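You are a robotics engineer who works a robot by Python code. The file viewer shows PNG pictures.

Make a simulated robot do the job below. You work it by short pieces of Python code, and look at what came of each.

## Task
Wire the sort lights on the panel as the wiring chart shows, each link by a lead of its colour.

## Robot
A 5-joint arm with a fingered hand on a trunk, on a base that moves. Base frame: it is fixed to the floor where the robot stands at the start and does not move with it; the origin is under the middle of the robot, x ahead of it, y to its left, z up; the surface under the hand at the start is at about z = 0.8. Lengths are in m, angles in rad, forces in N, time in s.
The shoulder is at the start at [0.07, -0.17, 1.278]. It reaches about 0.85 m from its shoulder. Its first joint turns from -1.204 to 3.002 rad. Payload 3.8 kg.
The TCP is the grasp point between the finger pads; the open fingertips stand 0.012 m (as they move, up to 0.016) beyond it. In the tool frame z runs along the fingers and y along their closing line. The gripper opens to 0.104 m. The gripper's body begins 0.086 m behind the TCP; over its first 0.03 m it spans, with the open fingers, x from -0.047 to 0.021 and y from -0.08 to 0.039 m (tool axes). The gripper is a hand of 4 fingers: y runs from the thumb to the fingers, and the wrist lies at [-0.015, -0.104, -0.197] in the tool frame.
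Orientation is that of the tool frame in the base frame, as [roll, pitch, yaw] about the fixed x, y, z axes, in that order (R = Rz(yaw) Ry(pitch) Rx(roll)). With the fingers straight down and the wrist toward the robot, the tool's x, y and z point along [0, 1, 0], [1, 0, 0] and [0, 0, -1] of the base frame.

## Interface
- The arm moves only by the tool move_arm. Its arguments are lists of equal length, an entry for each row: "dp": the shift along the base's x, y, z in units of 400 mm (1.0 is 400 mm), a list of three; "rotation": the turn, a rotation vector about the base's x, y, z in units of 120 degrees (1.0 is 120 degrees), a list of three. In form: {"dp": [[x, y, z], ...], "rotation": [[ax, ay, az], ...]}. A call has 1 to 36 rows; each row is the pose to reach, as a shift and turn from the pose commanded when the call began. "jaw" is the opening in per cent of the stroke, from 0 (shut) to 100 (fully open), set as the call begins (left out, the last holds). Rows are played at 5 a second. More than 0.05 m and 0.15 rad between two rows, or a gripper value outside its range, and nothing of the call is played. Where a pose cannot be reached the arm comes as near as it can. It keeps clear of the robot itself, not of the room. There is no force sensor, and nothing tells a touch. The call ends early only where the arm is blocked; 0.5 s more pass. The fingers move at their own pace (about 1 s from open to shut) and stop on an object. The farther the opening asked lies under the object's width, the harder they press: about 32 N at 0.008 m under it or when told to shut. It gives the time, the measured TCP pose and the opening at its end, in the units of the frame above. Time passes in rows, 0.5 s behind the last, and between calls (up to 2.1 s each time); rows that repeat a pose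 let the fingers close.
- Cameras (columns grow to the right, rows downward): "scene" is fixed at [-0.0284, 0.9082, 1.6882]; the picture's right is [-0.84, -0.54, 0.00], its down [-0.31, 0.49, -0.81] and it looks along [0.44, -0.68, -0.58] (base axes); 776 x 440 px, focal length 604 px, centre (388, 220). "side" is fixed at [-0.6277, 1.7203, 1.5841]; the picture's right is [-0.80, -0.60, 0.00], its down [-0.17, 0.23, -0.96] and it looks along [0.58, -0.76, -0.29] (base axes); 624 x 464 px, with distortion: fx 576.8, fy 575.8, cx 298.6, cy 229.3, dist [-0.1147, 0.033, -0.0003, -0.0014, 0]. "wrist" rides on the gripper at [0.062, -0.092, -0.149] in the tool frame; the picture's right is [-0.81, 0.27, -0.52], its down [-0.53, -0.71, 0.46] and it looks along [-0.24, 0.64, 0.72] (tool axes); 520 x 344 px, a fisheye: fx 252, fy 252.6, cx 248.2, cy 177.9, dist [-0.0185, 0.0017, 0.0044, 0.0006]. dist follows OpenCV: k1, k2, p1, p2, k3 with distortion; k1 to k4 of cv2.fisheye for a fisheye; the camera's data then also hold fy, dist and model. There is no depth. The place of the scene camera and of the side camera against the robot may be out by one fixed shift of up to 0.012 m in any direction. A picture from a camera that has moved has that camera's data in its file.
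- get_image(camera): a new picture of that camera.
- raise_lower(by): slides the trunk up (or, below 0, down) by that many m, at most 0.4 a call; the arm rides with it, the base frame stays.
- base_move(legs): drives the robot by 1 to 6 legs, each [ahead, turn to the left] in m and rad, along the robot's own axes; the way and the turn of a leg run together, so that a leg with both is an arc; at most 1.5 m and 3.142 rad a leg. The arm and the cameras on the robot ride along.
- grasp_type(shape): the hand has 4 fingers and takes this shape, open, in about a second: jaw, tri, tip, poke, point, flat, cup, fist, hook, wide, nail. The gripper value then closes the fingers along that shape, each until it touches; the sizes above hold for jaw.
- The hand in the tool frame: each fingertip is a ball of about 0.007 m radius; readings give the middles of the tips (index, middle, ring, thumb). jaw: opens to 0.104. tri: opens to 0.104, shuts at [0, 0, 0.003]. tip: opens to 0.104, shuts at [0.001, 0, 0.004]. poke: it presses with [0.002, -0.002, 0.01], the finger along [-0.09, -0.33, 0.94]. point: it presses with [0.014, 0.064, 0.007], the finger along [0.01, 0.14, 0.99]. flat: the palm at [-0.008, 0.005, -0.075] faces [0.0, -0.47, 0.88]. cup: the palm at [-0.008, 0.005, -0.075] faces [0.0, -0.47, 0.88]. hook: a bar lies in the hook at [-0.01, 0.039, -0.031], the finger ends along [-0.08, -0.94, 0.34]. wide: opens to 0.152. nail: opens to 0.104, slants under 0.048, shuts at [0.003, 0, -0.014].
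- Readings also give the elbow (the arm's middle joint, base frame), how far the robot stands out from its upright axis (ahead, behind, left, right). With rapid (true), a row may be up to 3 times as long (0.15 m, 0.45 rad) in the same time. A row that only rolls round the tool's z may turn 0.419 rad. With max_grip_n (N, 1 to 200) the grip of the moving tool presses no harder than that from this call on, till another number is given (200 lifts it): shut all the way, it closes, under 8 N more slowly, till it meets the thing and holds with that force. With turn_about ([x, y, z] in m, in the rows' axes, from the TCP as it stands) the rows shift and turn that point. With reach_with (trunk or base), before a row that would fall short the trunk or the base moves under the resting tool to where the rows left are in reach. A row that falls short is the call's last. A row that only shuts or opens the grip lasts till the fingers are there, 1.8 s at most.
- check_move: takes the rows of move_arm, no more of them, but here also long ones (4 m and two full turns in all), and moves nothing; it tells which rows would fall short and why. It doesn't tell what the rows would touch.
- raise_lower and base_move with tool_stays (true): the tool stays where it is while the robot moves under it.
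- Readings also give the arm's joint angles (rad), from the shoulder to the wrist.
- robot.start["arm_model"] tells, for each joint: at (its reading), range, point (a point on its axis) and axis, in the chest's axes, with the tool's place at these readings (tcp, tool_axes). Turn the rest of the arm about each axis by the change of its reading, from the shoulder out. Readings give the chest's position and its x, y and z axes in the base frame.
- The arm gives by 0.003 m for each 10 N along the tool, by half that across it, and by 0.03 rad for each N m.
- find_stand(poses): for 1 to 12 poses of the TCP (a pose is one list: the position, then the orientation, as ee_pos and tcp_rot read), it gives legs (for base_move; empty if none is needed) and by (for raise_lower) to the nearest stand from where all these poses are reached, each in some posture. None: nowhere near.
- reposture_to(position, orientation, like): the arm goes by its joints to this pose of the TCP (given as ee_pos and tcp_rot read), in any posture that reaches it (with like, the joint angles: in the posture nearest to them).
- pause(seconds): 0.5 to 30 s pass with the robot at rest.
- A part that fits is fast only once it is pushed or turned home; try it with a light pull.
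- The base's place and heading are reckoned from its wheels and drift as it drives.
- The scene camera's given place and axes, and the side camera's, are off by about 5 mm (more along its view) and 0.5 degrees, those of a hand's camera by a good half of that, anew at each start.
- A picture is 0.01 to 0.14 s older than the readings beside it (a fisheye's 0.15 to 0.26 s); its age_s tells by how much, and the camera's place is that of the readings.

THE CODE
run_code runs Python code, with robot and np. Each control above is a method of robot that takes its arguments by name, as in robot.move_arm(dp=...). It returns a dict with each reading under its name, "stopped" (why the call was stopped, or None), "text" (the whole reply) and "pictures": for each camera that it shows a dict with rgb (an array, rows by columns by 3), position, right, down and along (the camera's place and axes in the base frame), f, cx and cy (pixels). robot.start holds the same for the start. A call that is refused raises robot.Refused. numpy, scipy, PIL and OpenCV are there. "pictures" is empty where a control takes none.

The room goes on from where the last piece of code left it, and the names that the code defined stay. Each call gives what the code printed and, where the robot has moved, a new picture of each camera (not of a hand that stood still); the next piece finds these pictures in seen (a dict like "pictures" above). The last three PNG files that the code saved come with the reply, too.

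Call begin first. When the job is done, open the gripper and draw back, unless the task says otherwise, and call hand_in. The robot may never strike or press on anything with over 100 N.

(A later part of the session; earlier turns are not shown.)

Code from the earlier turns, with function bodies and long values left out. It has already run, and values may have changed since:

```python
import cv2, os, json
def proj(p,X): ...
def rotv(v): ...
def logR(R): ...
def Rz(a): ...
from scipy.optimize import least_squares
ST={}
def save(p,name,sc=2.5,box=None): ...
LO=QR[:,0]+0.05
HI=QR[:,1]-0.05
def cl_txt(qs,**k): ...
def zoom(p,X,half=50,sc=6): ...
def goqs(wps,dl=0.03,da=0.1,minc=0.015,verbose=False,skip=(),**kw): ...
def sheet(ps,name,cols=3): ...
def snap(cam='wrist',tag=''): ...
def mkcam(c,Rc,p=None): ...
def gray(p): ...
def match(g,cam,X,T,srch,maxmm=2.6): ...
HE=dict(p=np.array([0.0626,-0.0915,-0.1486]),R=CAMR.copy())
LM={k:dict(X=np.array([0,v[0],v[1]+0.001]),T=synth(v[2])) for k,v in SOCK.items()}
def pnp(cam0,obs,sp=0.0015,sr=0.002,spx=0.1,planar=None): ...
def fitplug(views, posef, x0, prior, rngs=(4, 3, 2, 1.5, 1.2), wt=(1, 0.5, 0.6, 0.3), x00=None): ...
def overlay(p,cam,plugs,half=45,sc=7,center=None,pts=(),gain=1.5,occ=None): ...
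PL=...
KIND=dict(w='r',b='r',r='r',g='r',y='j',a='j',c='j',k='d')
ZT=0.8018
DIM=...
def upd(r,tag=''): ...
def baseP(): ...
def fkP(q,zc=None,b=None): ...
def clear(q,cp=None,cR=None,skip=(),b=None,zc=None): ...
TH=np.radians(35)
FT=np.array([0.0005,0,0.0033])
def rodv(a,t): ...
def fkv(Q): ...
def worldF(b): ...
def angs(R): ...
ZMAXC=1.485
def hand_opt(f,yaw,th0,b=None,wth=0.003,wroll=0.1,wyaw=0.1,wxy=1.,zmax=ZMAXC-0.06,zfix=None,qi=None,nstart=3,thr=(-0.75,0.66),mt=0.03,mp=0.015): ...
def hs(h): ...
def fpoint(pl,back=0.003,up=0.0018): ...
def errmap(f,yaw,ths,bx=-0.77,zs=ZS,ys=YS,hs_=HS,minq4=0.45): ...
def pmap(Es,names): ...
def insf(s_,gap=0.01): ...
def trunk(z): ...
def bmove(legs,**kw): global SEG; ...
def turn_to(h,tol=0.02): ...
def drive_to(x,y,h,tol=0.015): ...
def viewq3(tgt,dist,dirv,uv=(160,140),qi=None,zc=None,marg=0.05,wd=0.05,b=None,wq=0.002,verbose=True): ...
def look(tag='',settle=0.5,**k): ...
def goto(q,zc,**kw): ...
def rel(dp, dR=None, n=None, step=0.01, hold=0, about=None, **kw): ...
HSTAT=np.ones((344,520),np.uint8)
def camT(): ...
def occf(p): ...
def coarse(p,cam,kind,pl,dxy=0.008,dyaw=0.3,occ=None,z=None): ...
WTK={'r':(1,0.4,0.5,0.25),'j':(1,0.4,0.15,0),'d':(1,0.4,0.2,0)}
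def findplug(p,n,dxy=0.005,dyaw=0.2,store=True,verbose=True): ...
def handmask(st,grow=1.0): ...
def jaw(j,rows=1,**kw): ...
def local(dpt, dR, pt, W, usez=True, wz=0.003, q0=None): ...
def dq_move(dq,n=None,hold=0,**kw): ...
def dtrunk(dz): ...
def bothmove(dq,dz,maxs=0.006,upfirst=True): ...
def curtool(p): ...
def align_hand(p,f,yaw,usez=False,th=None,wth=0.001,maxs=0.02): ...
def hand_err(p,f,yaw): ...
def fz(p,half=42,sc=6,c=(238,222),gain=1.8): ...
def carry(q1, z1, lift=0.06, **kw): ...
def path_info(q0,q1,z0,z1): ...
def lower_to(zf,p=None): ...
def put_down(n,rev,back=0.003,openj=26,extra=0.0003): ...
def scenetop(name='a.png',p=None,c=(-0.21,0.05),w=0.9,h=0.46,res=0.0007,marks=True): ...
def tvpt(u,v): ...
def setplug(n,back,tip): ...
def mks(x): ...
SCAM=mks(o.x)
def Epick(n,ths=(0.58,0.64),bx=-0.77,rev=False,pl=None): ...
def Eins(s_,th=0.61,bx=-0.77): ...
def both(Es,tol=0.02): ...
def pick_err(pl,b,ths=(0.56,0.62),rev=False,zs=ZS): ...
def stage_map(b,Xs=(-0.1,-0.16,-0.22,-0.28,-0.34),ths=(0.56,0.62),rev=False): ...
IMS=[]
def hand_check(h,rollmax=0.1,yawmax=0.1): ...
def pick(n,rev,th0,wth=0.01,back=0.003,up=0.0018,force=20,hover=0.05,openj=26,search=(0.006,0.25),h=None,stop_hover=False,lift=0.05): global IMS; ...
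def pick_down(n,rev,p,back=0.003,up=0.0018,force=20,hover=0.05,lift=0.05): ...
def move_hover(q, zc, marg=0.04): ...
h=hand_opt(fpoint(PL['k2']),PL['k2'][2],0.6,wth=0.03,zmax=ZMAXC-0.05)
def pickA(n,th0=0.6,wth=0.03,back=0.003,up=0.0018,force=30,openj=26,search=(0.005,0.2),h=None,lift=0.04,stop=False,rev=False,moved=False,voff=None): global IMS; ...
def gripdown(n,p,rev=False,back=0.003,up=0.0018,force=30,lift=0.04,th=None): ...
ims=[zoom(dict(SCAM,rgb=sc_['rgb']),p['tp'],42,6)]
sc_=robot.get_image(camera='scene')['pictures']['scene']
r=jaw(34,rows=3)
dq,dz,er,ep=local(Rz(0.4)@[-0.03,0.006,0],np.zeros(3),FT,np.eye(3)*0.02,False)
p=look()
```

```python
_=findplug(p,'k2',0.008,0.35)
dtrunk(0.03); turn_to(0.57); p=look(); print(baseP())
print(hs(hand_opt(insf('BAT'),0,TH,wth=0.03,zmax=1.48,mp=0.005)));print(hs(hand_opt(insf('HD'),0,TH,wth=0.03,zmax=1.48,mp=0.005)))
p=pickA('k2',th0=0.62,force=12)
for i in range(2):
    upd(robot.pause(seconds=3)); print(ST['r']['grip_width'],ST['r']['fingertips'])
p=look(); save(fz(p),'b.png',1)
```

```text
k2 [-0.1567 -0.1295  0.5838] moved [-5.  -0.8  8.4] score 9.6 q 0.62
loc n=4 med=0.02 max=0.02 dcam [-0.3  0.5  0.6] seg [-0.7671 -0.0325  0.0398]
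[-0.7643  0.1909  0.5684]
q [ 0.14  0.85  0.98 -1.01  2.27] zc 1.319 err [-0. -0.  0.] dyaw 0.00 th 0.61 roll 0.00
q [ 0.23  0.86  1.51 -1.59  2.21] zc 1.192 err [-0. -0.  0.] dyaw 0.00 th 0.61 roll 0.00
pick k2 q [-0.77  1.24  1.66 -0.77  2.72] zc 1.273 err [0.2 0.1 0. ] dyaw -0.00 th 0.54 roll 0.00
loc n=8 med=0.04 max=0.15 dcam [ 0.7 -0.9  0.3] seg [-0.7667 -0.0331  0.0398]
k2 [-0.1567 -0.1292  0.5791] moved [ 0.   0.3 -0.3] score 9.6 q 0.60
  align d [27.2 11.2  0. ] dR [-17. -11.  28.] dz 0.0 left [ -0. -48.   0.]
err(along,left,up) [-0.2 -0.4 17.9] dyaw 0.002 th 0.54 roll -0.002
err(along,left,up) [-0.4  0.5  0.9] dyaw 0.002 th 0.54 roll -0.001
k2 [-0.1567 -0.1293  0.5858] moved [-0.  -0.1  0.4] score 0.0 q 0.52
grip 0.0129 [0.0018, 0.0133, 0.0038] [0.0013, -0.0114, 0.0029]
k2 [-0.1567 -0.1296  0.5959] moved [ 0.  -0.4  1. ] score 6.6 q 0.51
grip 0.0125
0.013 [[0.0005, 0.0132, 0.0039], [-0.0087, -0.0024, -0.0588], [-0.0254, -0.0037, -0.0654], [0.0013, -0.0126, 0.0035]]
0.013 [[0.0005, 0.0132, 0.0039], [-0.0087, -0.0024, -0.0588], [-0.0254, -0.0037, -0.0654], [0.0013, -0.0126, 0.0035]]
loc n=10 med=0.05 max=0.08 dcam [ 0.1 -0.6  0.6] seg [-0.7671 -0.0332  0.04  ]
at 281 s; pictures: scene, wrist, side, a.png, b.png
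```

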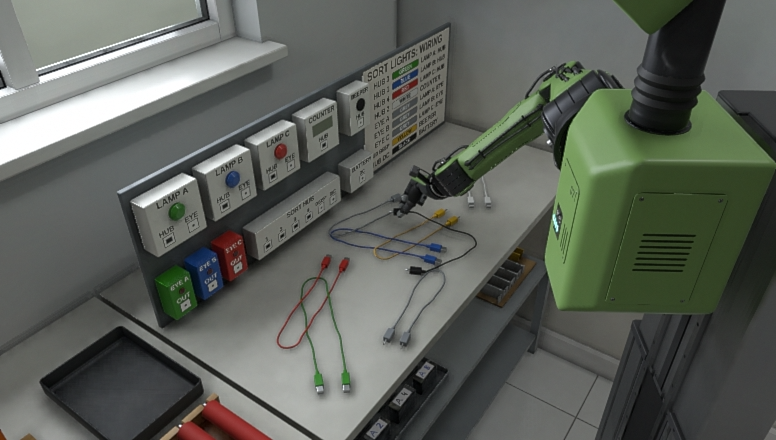

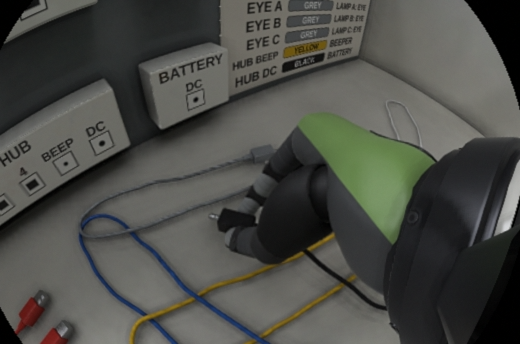

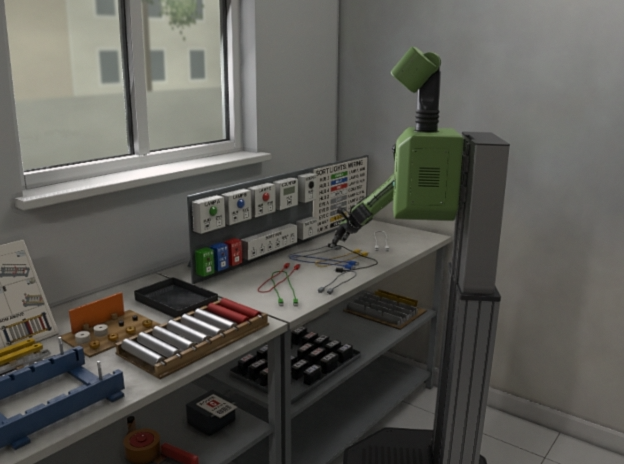

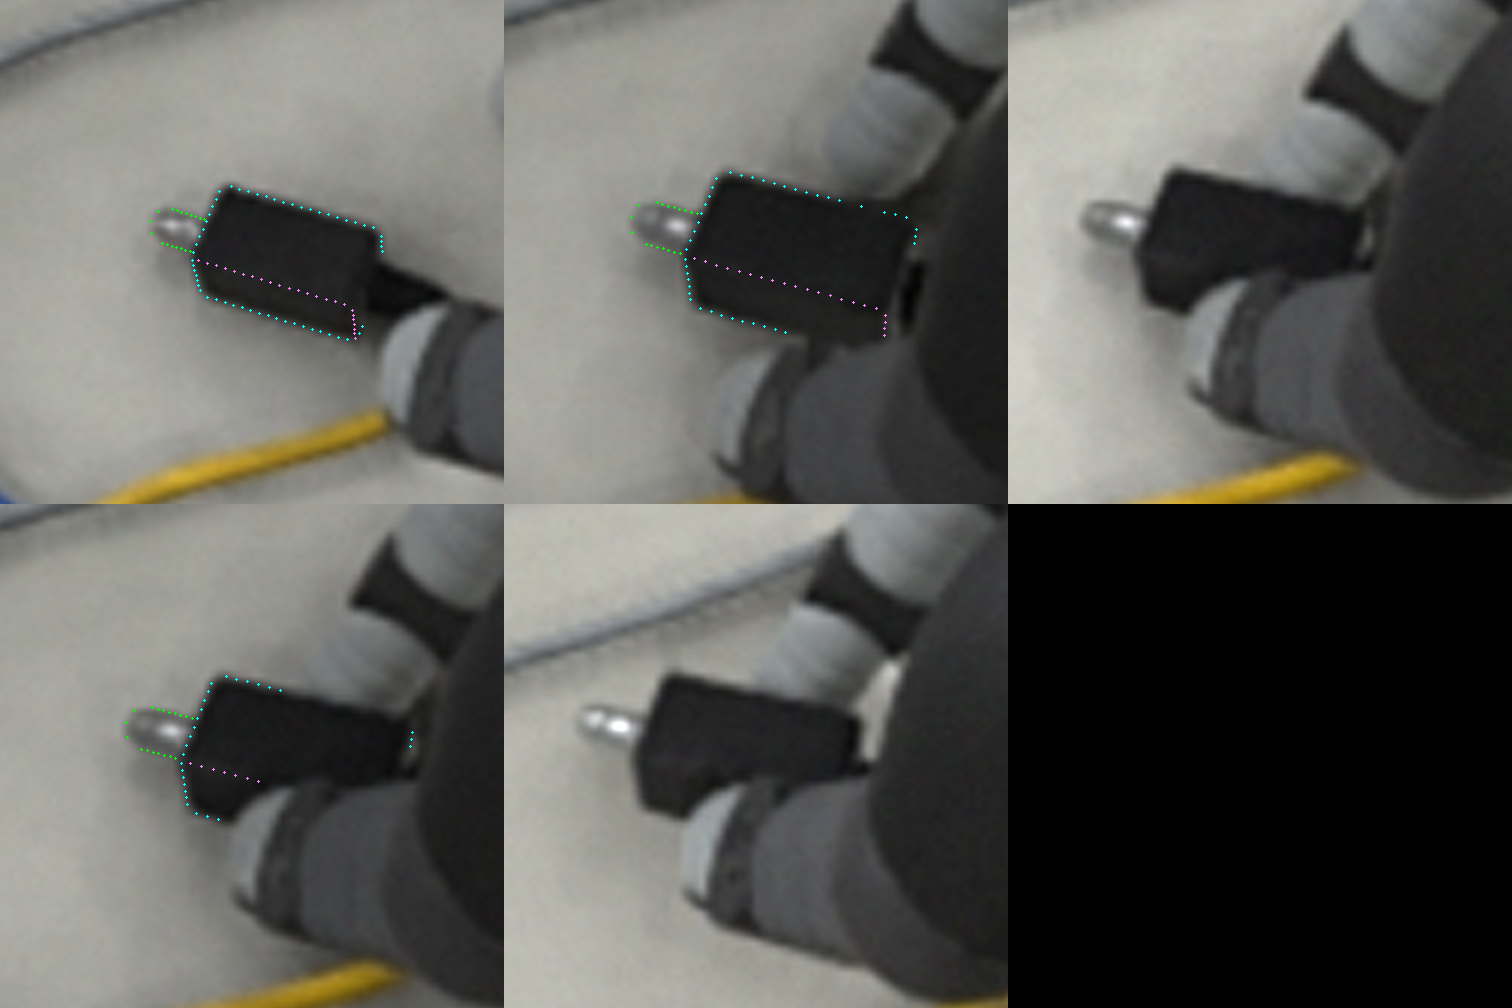

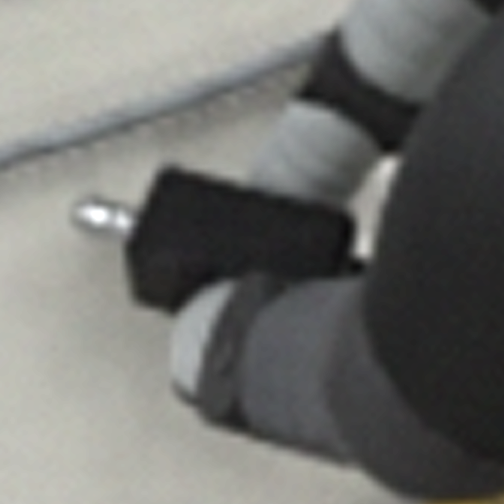

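```python
G={}
def thumbmask(st,grow=1.0):
    M=HSTAT.copy(); ct=camT(); tb=np.array(st['fingertips'])[3]; m=tb+[0,-0.004,-0.018]
    for t in np.linspace(0,1,8):
        c=tb+t*(m-tb); u=proj(ct,c)[0]; cv2.circle(M,(int(round(u[0]*4)),int(round(u[1]*4))),int(4*((0.0072+0.001*t)/np.linalg.norm(c-HE['p'])*255+grow)),0,-1,shift=2)
    cv2.fillPoly(M,[np.array([(300,160),(280,175),(265,198),(256,220),(250,250),(262,274),(280,276),(330,235)])],0)
    return M
def occ_from(M):
    def occ(uv):
        u=np.clip(np.round(uv).astype(int),0,[519,343]); return M[u[:,1],u[:,0]]==0
    return occ
def set_grip(n,p,back=0.003,up=0.0018):
    kind=KIND[n[0]]; occ=occ_from(thumbmask(p['st'])); cam=p['P']
    posef=lambda x,iv:[(kind,DIM[kind],Rz(x[2]),np.array([x[0],x[1],ZT+0.0065]))]
    x,sd,q=fitplug([(p,cam,occ)],posef,PL[n],[.002,.002,.05],rngs=(2,1.5,1.2),wt=WTK[kind])
    tp,tR=p['tp'],p['tR']; G.clear(); G.update(n=n,kind=kind,R0=tR.T@Rz(x[2]),t0=tR.T@(np.array([x[0],x[1],ZT+0.0065])-tp),x=np.zeros(6))
    G['piv']=G['R0'].T@(FT-G['t0']); G['R'],G['t']=G['R0'],G['t0']
    print('grip: pinch in plug frame',(G['piv']*1000).round(1),'yaw in hand %.3f'%np.arcsin(G['R0'][1,0]*-1),'q %.2f'%q)
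def gpose(x):
    R=G['R0']@rotv(x[3:]); return R,G['t0']+G['R0']@(G['piv']+x[:3])-R@G['piv']
GPR=np.array([0.0015,0.0006,0.0003,0.02,0.08,0.02])
def track(p,pr=None,rngs=(2.5,1.5,1.2),wt=None,verbose=True,pts=(),maskface=True):
    kind=G['kind']; occ=occ_from(thumbmask(p['st'])); ct=camT(); pr=GPR if pr is None else pr
    wt=WTK[kind] if wt is None else wt
    if maskface and p.get('ok'):
        tipX=(p['tp']+p['tR']@(G['t']+G['R'][:,0]*(0.013+DIM[kind]['tl'])))[0]
        if tipX>-0.001: wt=(wt[0],wt[1],0,0)
    x,sd,q=fitplug([(p,ct,occ)],lambda x,iv:[(kind,DIM[kind],*gpose(x))],G['x'],pr,rngs=rngs,wt=wt,x00=np.zeros(6))
    G['x']=x; G['R'],G['t']=gpose(x)
    if verbose: print('  inhand d(mm)',(x[:3]*1000).round(1),'rot(deg r,p,y)',np.degrees(x[3:]).round(1),'sd',np.degrees(sd[3:]).round(1),'q %.2f'%q)
    pts=[p['tR'].T@(X-p['tp']) for X in pts]
    return overlay(p,ct,[(kind,DIM[kind],G['R'],G['t'])],half=42,sc=6,center=(218,217),occ=occ,pts=pts,gain=1.7)
def tipT(): return G['t']+G['R'][:,0]*(0.013+DIM[G['kind']]['tl'])
def plug_state(p,sock):
    tp,tR=curtool(p); e=tp+tR@tipT()-LM[sock]['X']; Rp=tR@G['R']; return e,logR(Rp)
def pstate(p,sock):
    e,a=plug_state(p,sock); return 'tip(x,y,z) %s  roll,pitch,yaw %s'%((e*1000).round(2),np.degrees(a).round(1))
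def ins_opt(sock,gap,b=None,wroll=None,zmax=ZMAXC-0.005,qi=None):
    b=baseP() if b is None else b; X=LM[sock]['X']-[gap,0,0]; tT=tipT()
    wroll=(0.1 if G['kind']=='r' else 0.01) if wroll is None else wroll
    th=angs(G['R'].T)[1]; f=X-G['R'].T@(tT-FT)
    h=hand_opt(f,0,th,b=b,wth=0.1,wroll=wroll,zmax=zmax,mp=0.003,thr=(-1,1),qi=qi)
    def res(x):
        p,R=fkP(x[:5],x[5],b); return np.r_[p+R@tT-X,[wroll,0.1,0.1]*logR(R@G['R']),0.0005*(x[5]-h['zc'])]
    lo=np.r_[LO,1.0];hi=np.r_[HI,zmax]
    o=least_squares(res,np.clip(np.r_[h['q'],h['zc']],lo+1e-5,hi-1e-5),bounds=(lo,hi)); p,R=fkP(o.x[:5],o.x[5],b)
    print('ins',sock,'q',o.x[:5].round(2),'zc %.3f'%o.x[5],'err',((p+R@tT-X)*1000).round(1),np.degrees(logR(R@G['R'])).round(1),cl_txt([o.x[:5]],b=b,zc=o.x[5],skip=('tip',)))
    return o.x[:5],o.x[5]
def transfer(q1,z1,zmin=None,stepz=0.025,verbose=False):
    # joint-space move with the trunk stepped along; fingertips stay above zmin and away from the panel
    q0=ST['q'].copy();z0=ST['cp'][2];b=baseP()
    ff=lambda q:(lambda pr:pr[0]+pr[1]@FT)(fkP(q,0.,b))
    f0=ff(q0)+[0,0,z0];f1=ff(q1)+[0,0,z1]
    n=max(1,int(np.ceil(abs(z1-z0)/stepz)),int(np.ceil(np.abs(q1-q0).max()/0.5)))
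    zmin=min(f0[2],f1[2])-0.004 if zmin is None else zmin
    qa=q0
    for i in range(1,n+1):
        t=i/n; qb=q0+(q1-q0)*t
        if i<n:
            fb=f0+(f1-f0)*t; fb[0]=min(fb[0],ff(qb)[0]); zc=z0+(z1-z0)*t
            o=least_squares(lambda q:np.r_[(ff(q)+[0,0,zc]-fb)*[1,0.3,0.3],0.02*(q-qb),2*np.minimum(clear(q,b=b,zc=zc,skip=('tip','ring','thumb'))[0].ravel()-0.025,0)],np.clip(qb,LO+1e-4,HI-1e-4),bounds=(LO,HI)); qb=o.x
        F=np.array([ff(qa+(qb-qa)*u) for u in np.linspace(0,1,8)])
        zi=min(ZMAXC,max(z0+(z1-z0)*(i-0.5)/n,zmin-F[:,2].min()))
        if F[:,0].max()>max(f0[0],f1[0])+0.008: raise Exception('path nears the panel %s'%F.round(3))
        trunk(zi); goqs([qb],skip=('tip','ring','thumb'),minc=0.008,dl=0.02,da=0.08); qa=qb
        if verbose: print('   ',(F[-1]+[0,0,zi]).round(3))
    trunk(z1)
def align_plug(p,sock,gap,usez=True,off=(0,0),ang=(0,0,0),maxs=0.004,verbose=True):
    e,a=plug_state(p,sock); d=np.array([-gap,off[0],off[1]])-e
    W=np.diag([0.05 if G['kind']=='r' else 0.01,0.05,0.05])
    dq,dz,er,ep=local(d,logR(rotv(np.array(ang,float))@rotv(a).T),tipT(),W,usez,wz=0.002)
    if verbose: print('  move',(d*1000).round(1),'dz %.1f'%(dz*1000),'left deg',np.degrees(er).round(1))
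    if usez and abs(dz)>0.0002: bothmove(dq,dz,maxs)
    else: dq_move(dq)
set_grip('k2',ST['gp']); ims=[track(ST['gp']),track(p)]
q1,z1=ins_opt('BAT',0.025); transfer(q1,z1,verbose=True)
p=look(); ims.append(track(p,pts=[LM['BAT']['X']])); print(pstate(p,'BAT'))
sheet(ims,'a.png')
```

```text
grip: pinch in plug frame [-3.1  1.   2.4] yaw in hand 0.037 q 0.58
  inhand d(mm) [ 0.1 -0.  -0. ] rot(deg r,p,y) [-0.2  1.8 -0.5] sd [1.1 1.8 0.9] q 0.61
  inhand d(mm) [ 0.4  0.2 -0.1] rot(deg r,p,y) [-0.1  0.3 -0.8] sd [1.1 1.8 0.9] q 0.60
ins BAT q [ 0.12  0.82  0.96 -1.04  2.26] zc 1.350 err [-0.  0.  0.] [0. 0. 0.] [(0.065, 'ring'), (0.048, 'cam'), (0.499, 'palm2')]
    [-0.105 -0.162  0.845]
    [-0.051 -0.191  0.851]
loc n=4 med=0.06 max=0.07 dcam [-0.4 -0.7  0.3] seg [-0.7671 -0.0332  0.04  ]
  inhand d(mm) [ 0.4  0.1 -0.1] rot(deg r,p,y) [-0.2 -0.5 -0.8] sd [1.1 1.8 0.9] q 0.61
tip(x,y,z) [-24.06  -2.08   1.32]  roll,pitch,yaw [ 0.1 -1.  -0.1]
at 288 s; pictures: scene, wrist, side, a.png
```

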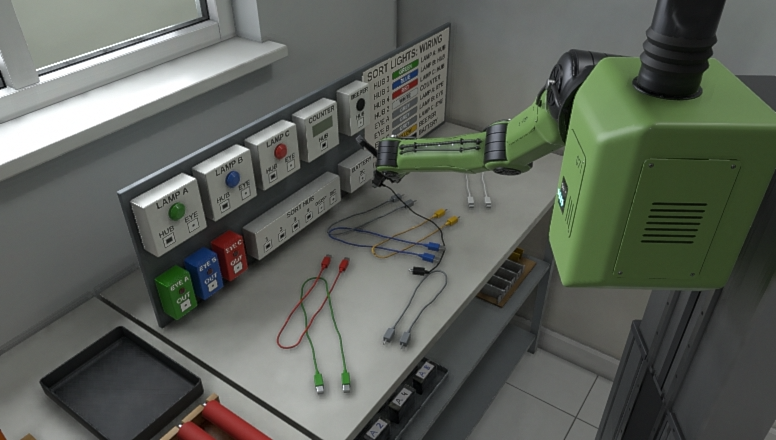

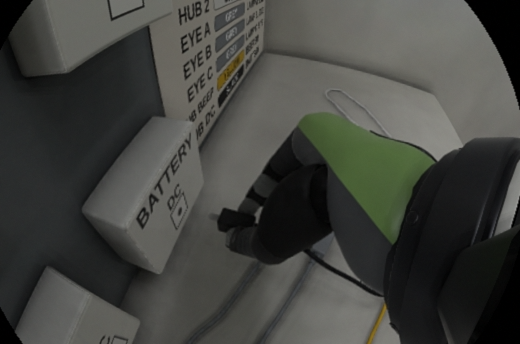

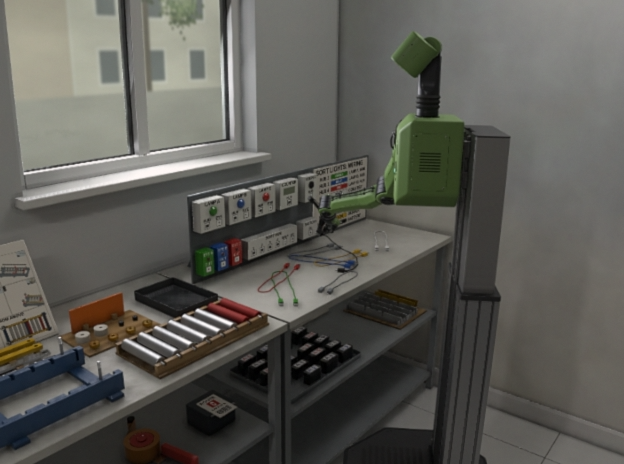

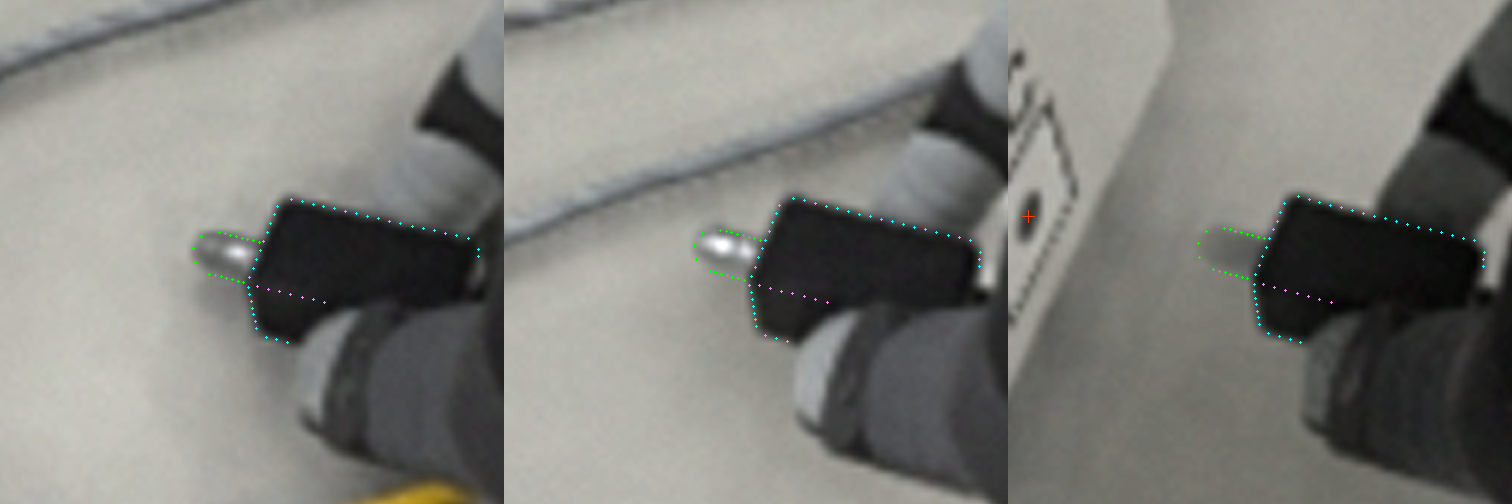

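```python
def allmatch(p,cam,srch,thr,skip=()):
    O=[]
    for k,l in LM.items():
        if k in skip: continue
        m=match(gray(p),cam,l['X'],l['T'],srch,maxmm=4.5)
        if m and m[1]>thr: O.append((k,m[0]))
    return O
def obs(sock,**k):
    p=look(skip=k.pop('skip',())); IMS.append(track(p,pts=[LM[sock]['X']] if p['ok'] else (),**k)); print(pstate(p,sock),'w',ST['r']['grip_width']); return p
IMS=[]
align_plug(p,'BAT',0.012); p=obs('BAT')
align_plug(p,'BAT',0.003,usez=False); p=obs('BAT')
align_plug(p,'BAT',0.001,usez=False); p=obs('BAT')
sheet(IMS,'a.png')
```

```text
move [12.1  2.1 -1.3] dz -9.4 left deg [0. 0. 0.]
loc n=4 med=0.05 max=0.08 dcam [-0.9 -0.3  0.1] seg [-0.7671 -0.0333  0.04  ]
  inhand d(mm) [ 0.5  0.4 -0.1] rot(deg r,p,y) [-0.1 -1.4 -0.9] sd [1.1 1.9 0.9] q 0.57
tip(x,y,z) [-12.4    0.36  -0.58]  roll,pitch,yaw [ 0.3 -0.7  0.1] w 0.0108
  move [ 9.4 -0.4  0.6] dz 0.0 left deg [1. 0. 0.]
loc n=3 med=0.05 max=0.07 dcam [-0.9  0.3  0.6] seg [-0.7673 -0.0333  0.0401]
  inhand d(mm) [ 0.5  0.3 -0.1] rot(deg r,p,y) [-0.1 -1.3 -0.9] sd [1.1 1.9 0.9] q 0.57
tip(x,y,z) [-2.81  0.18  0.88]  roll,pitch,yaw [0.9 0.4 0.1] w 0.0108
  move [ 1.8 -0.2 -0.9] dz 0.0 left deg [1.3 0.  0. ]
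loc n=3 med=0.07 max=0.09 dcam [-1.  -0.2 -0.1] seg [-0.7672 -0.0335  0.0402]
  inhand d(mm) [ 0.4  0.3 -0.1] rot(deg r,p,y) [-0.1 -1.5 -0.8] sd [1.1 1.8 0.9] q 0.59
tip(x,y,z) [-1.24 -0.11 -0.13]  roll,pitch,yaw [ 1.2 -0.2  0.2] w 0.0108
at 295 s; pictures: scene, wrist, side, a.png
```

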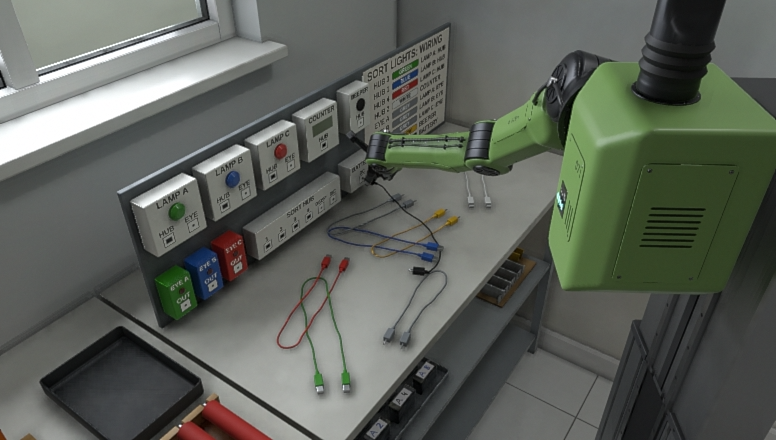

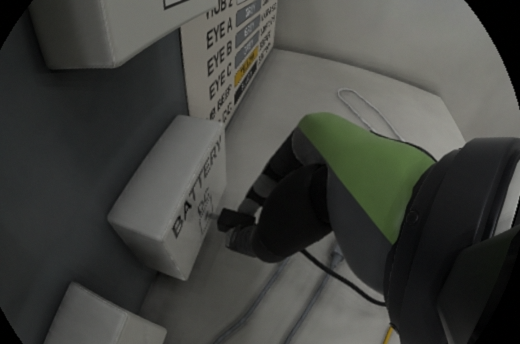

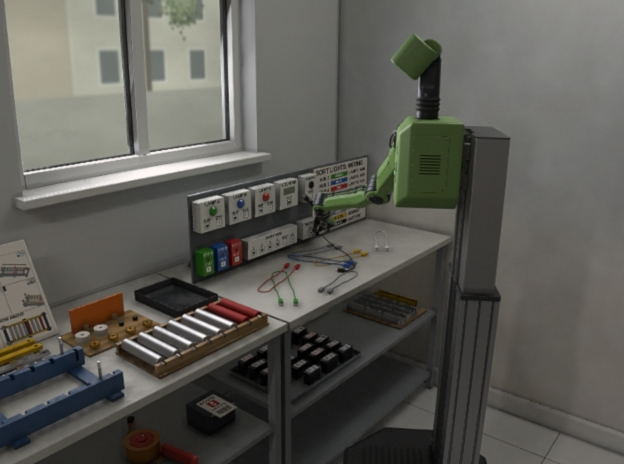

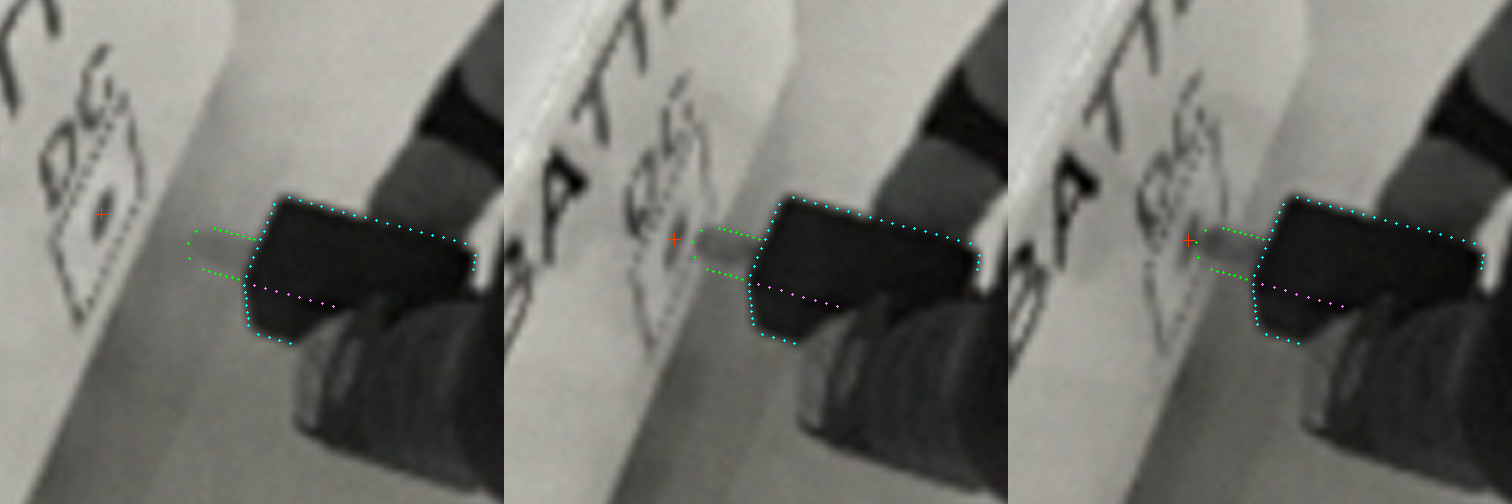

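```python
def localize2(p,pred,skip=()):
    # refine a predicted tool pose with whatever landmarks are seen
    cam0=mkcam(pred[0]+pred[1]@HE['p'],pred[1]@HE['R']); O=allmatch(p,cam0,0.004,0.8,skip); cam=cam0;e=[0]
    if len(O)>=2: cam,e,x,C=pnp(cam0,O,sp=0.0007,sr=0.003,spx=0.12)
    Rc=np.array([cam['right'],cam['down'],cam['along']]).T; p['tR']=Rc@HE['R'].T; p['tp']=cam['position']-p['tR']@HE['p']; p['P']=cam;p['ok']=True;p['O']=O
    return len(O),np.median(e)
def step(p,sock,d,dR=(0,0,0),wroll=None,**kw):
    W=np.diag([(0.05 if G['kind']=='r' else 0.01) if wroll is None else wroll,0.05,0.05])
    dq,dz,er,ep=local(np.array(d,float),np.array(dR,float),tipT(),W,False)
    a,A=fkP(ST['q']);b_,B_=fkP(ST['q']+dq); D_=B_@A.T; pred=(p['tp']+b_-a,D_@p['tR'])
    dq_move(dq,hold=1,**kw); upd(robot.pause(seconds=0.5)); pn=snap(tag='ins'); n,e=localize2(pn,pred,skip=(sock,))
    print('step',(np.array(d)*1000).round(1),'n',n,'e %.2f'%e,'tool lag',((pn['tp']+pn['tR']@tipT()-pred[0]-pred[1]@tipT())*1000).round(1))
    IMS.append(track(pn,pr=GPR*[3,2,3,2,1,3],pts=[LM[sock]['X']])); print('  ',pstate(pn,sock),'w',ST['r']['grip_width'],ST['r']['fingertips'][0],ST['r']['fingertips'][3]); return pn
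IMS=[]
for i in range(3):
    p=step(p,'BAT',[0.0025,0,0])
    if abs(G['x'][0])>0.002 or abs(G['x'][4])>0.12 or abs(G['x'][5])>0.1: break
sheet(IMS,'a.png')
```

```text
step [2.5 0.  0. ] n 3 e 0.09 tool lag [-0.1  0.2 -0.2]
  inhand d(mm) [ 0.4  0.7 -0.6] rot(deg r,p,y) [-0.5  0.9 -3.4] sd [1.9 2.3 1.4] q 0.56
   tip(x,y,z) [ 0.94 -0.7  -1.98]  roll,pitch,yaw [ 1.   2.3 -2.3] w 0.0112 [0.0005, 0.0132, 0.0039] [0.0009, -0.0123, 0.0031]
step [2.5 0.  0. ] n 3 e 0.10 tool lag [-0.9 -0.5 -0.1]
  inhand d(mm) [-0.1  0.6 -0.5] rot(deg r,p,y) [-0.6  1.2 -1.9] sd [1.9 2.2 1.4] q 0.57
   tip(x,y,z) [ 2.06 -0.63 -2.02]  roll,pitch,yaw [ 1.2  2.6 -0.9] w 0.0097 [0.0009, 0.0116, 0.0041] [0.0009, -0.0113, 0.003]
step [2.5 0.  0. ] n 2 e 0.04 tool lag [-1.2 -0.1  0.1]
  inhand d(mm) [-0.5  0.7 -0.5] rot(deg r,p,y) [-0.6  0.9 -2.1] sd [1.9 2.2 1.4] q 0.59
   tip(x,y,z) [ 2.94 -0.74 -1.78]  roll,pitch,yaw [ 1.4  2.4 -1.1] w 0.0097 [0.0009, 0.0116, 0.0041] [0.0009, -0.0113, 0.003]
at 299 s; pictures: scene, wrist, side, a.png
```

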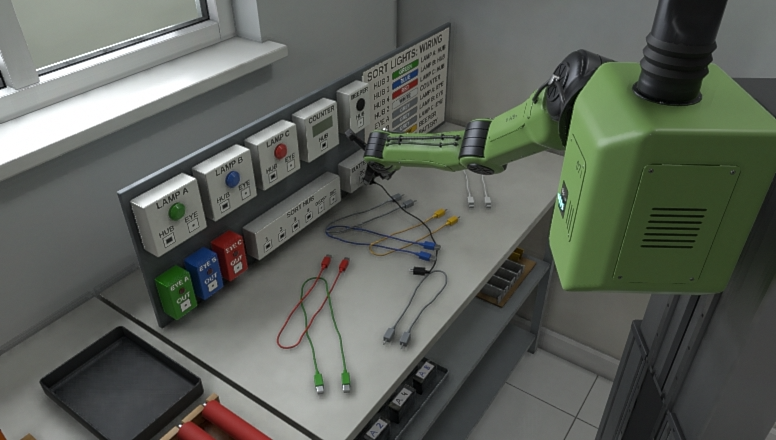

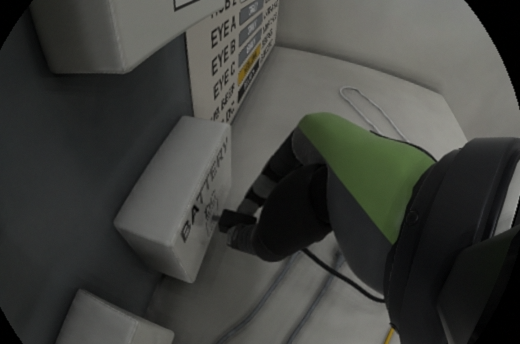

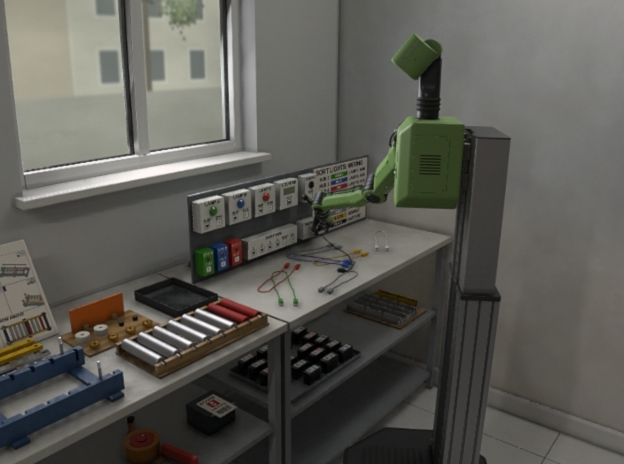

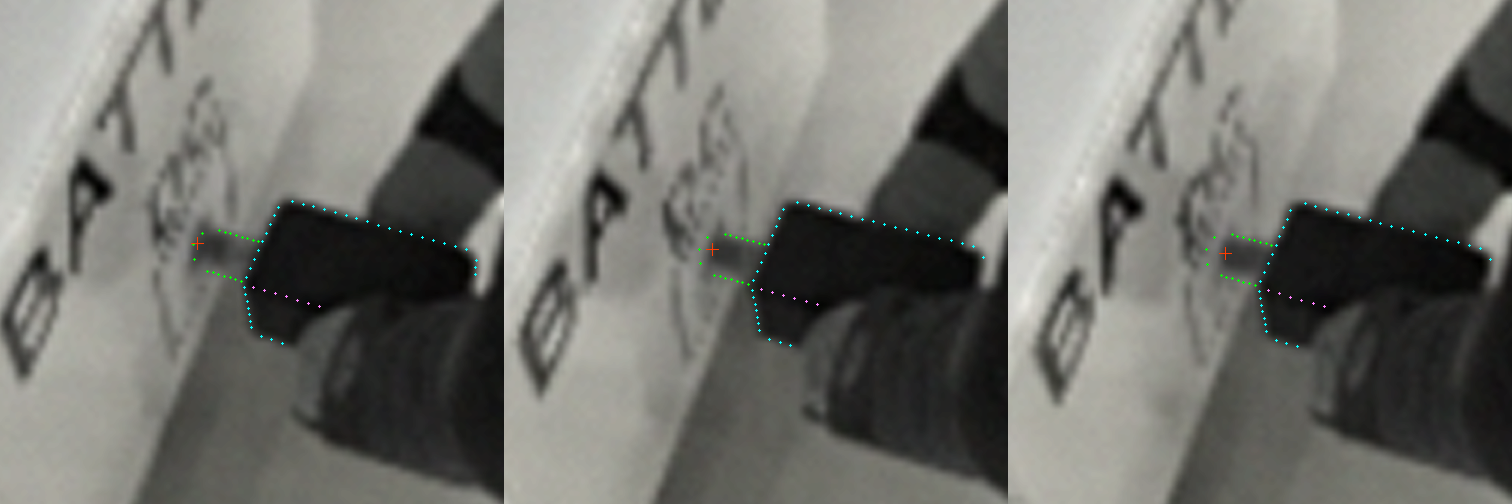

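```python
IMS=IMS[-1:]
p=step(p,'BAT',[0.0025,0,0])
sheet(IMS,'a.png',2)
```

```text
step [2.5 0.  0. ] n 2 e 0.05 tool lag [-0.6 -0.8 -0.4]
  inhand d(mm) [-0.9  0.8 -0.3] rot(deg r,p,y) [-0.6  1.2 -1. ] sd [2.  2.1 1.4] q 0.59
   tip(x,y,z) [ 4.34 -0.94 -2.14]  roll,pitch,yaw [ 1.9  2.8 -0.1] w 0.0113 [0.0006, 0.0123, 0.0025] [0.0009, -0.0103, 0.0028]
at 300 s; pictures: scene, wrist, side, a.png
```

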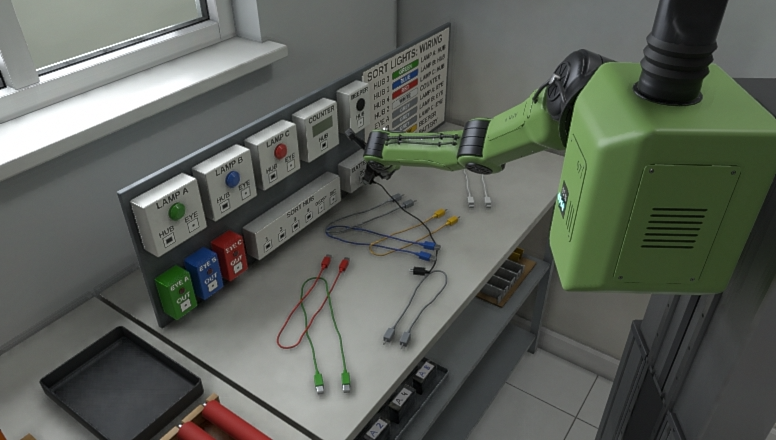

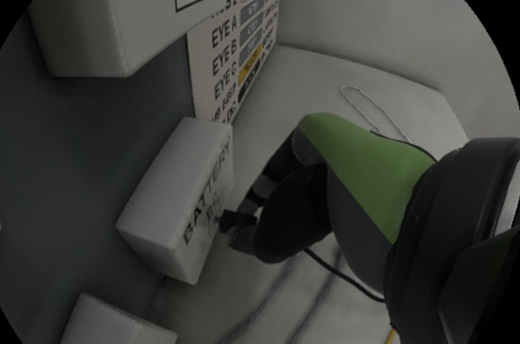

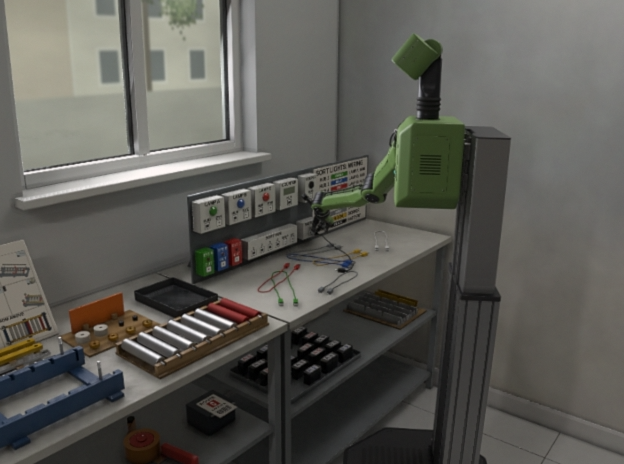

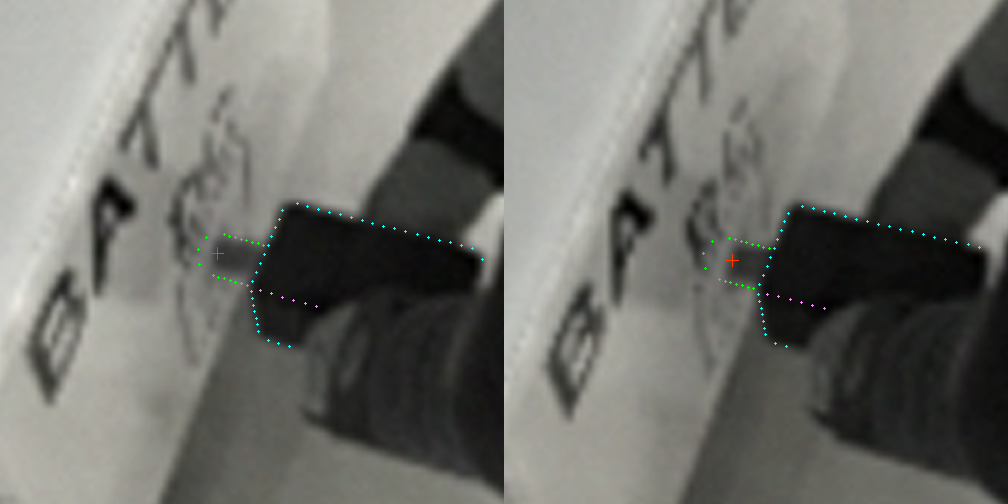

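```python
IMS=[]
for i in range(3):
    p=step(p,'BAT',[0.0025,0,0])
    if abs(G['x'][0])>0.003 or abs(G['x'][4])>0.15 or abs(G['x'][5])>0.12 or plug_state(p,'BAT')[0][0]>0.0095: break
sheet(IMS,'a.png')
```

```text
step [2.5 0.  0. ] n 1 e 0.00 tool lag [ 0.  0. -0.]
  inhand d(mm) [-1.3  0.7 -0.4] rot(deg r,p,y) [ 0.1 -0.4 -0.8] sd [2.  2.2 1.5] q 0.59
   tip(x,y,z) [ 6.62 -0.9  -1.43]  roll,pitch,yaw [2.8 1.1 0. ] w 0.0113 [0.0006, 0.0123, 0.0025] [0.001, -0.0103, 0.0028]
step [2.5 0.  0. ] n 0 e 0.00 tool lag [ 0.  0. -0.]
  inhand d(mm) [-1.7  0.5 -0.2] rot(deg r,p,y) [-0.  -0.7 -0.8] sd [2.3 3.5 2.2] q 0.36
   tip(x,y,z) [ 8.74 -1.1  -1.14]  roll,pitch,yaw [3.1 0.8 0. ] w 0.0113 [0.0005, 0.0111, 0.0029] [0.0025, -0.0113, 0.0025]
step [2.5 0.  0. ] n 0 e 0.00 tool lag [ 0.  0. -0.]
  inhand d(mm) [-0.8  0.6 -0.1] rot(deg r,p,y) [ 0.  -0.8  1.2] sd [2.2 2.5 1.7] q 0.40
   tip(x,y,z) [12.11 -0.11 -1.02]  roll,pitch,yaw [3.5 0.7 2. ] w 0.0113 [0.0005, 0.0111, 0.0029] [0.0021, -0.0113, 0.0033]
at 304 s; pictures: scene, wrist, side, a.png
```

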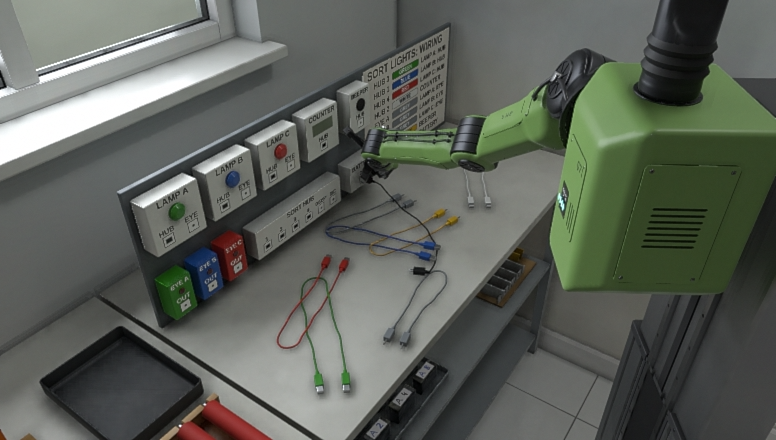

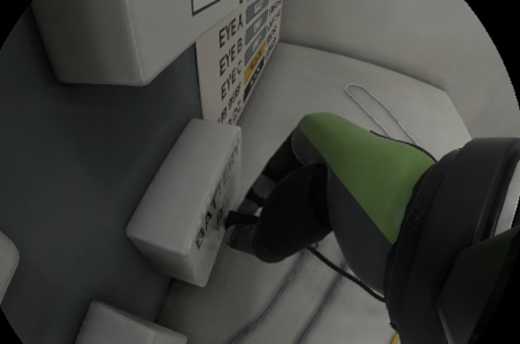

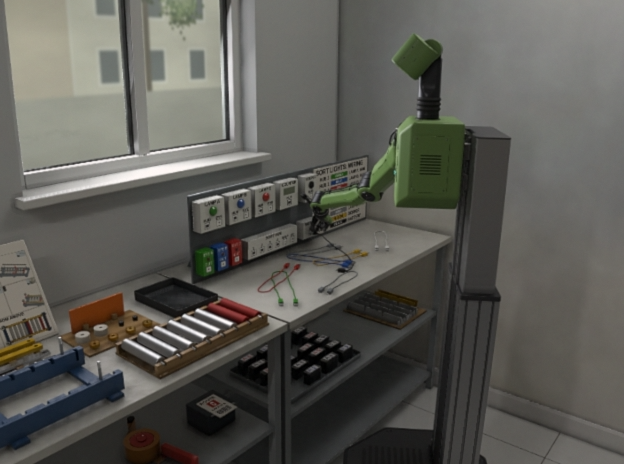

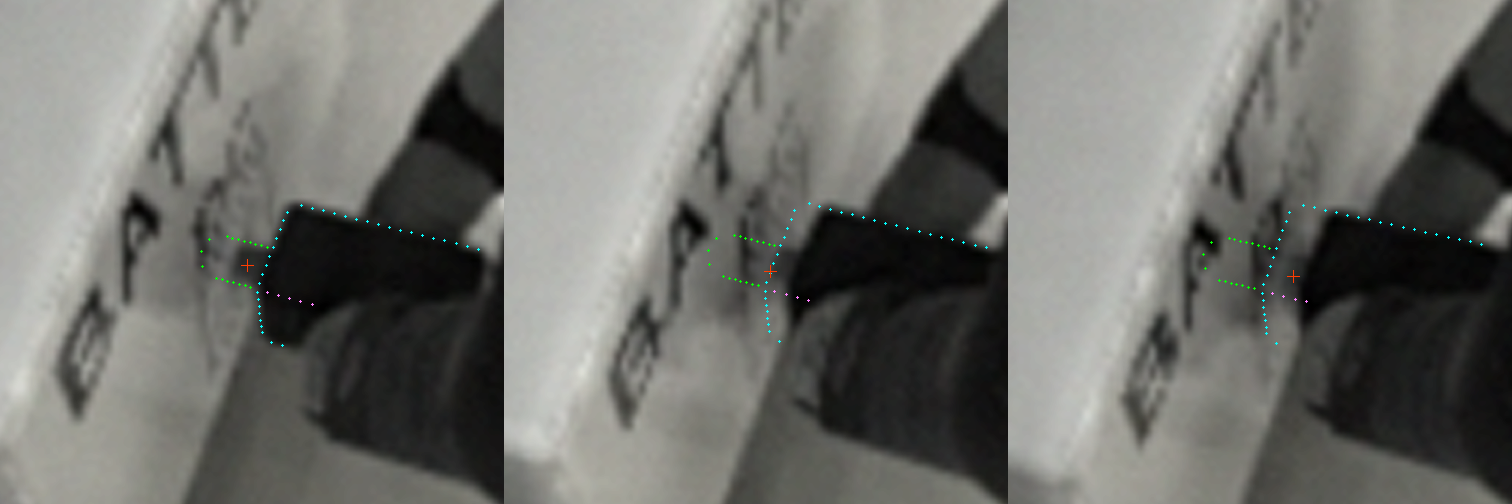

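```python
IMS=[]
p=step(p,'BAT',[-0.003,0,0])
r=jaw(24); upd(robot.pause(seconds=0.5)); pn=snap(tag='rel'); localize2(pn,(p['tp'],p['tR']),skip=('BAT',)); IMS.append(fz(pn,c=(218,217)))
dq,dz,er,ep=local(np.array([-0.012,0,0.02]),np.zeros(3),FT,np.eye(3)*0.02,False); dq_move(dq)
dq,dz,er,ep=local(np.array([-0.025,0,0.0]),np.zeros(3),FT,np.eye(3)*0.02,False); dq_move(dq)
p=look(skip=('BAT',))
def seatfit(p,sock,kind,depth0=None,free=False,rngs=(4,3,2,1.5,1.2),half=36,sc=7):
    X=LM[sock]['X']; tl=DIM[kind]['tl']; d0=tl-0.001 if depth0 is None else depth0
    def posef(x,iv):
        R=rotv(x[3:]); return [(kind,DIM[kind],R,X+[0,x[1],x[2]]+R@[x[0]-tl-0.013,0,0])]
    ps=p if isinstance(p,list) else [p]
    x,sd,q=fitplug([(a,a['P'],occf(a)) for a in ps],posef,[d0,0,0,0,0,0],[0.005,0.0003,0.0003,0.03 if kind=='r' else 0.2,0.03,0.03],rngs=rngs,wt=(1,0.4,0,0))
    print('seat',sock,'depth %.1f of %.1f (gap %.1f)'%(x[0]*1000,tl*1000,(tl-x[0])*1000),'yz',(x[1:3]*1000).round(1),'rpy',np.degrees(x[3:]).round(1),'q %.2f'%q); ST['seat']=x
    return [overlay(a,a['P'],posef(x,0),half=half,sc=sc,occ=occf(a),gain=1.7) for a in ps]
IMS+=seatfit(p,'BAT','d',0.007); sheet(IMS,'a.png')
```

```text
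step [-3.  0.  0.] n 0 e 0.00 tool lag [ 0.  0. -0.]
  inhand d(mm) [-0.1  0.4 -0.1] rot(deg r,p,y) [-0.  -1.4 -0.9] sd [2.2 2.4 1.7] q 0.42
   tip(x,y,z) [ 9.86 -1.3  -0.83]  roll,pitch,yaw [ 3.   0.2 -0.1] w 0.0107 [0.0005, 0.0111, 0.0029] [0.0028, -0.011, 0.0031]
loc n=3 med=0.04 max=0.05 dcam [-0.5 -1.   0.7] seg [-0.7673 -0.0337  0.0403]
seat BAT depth 7.4 of 10.0 (gap 2.6) yz [ 0.1 -0.1] rpy [ 2.  -0.4 -1.6] q 0.49
at 309 s; pictures: scene, wrist, side, a.png
```

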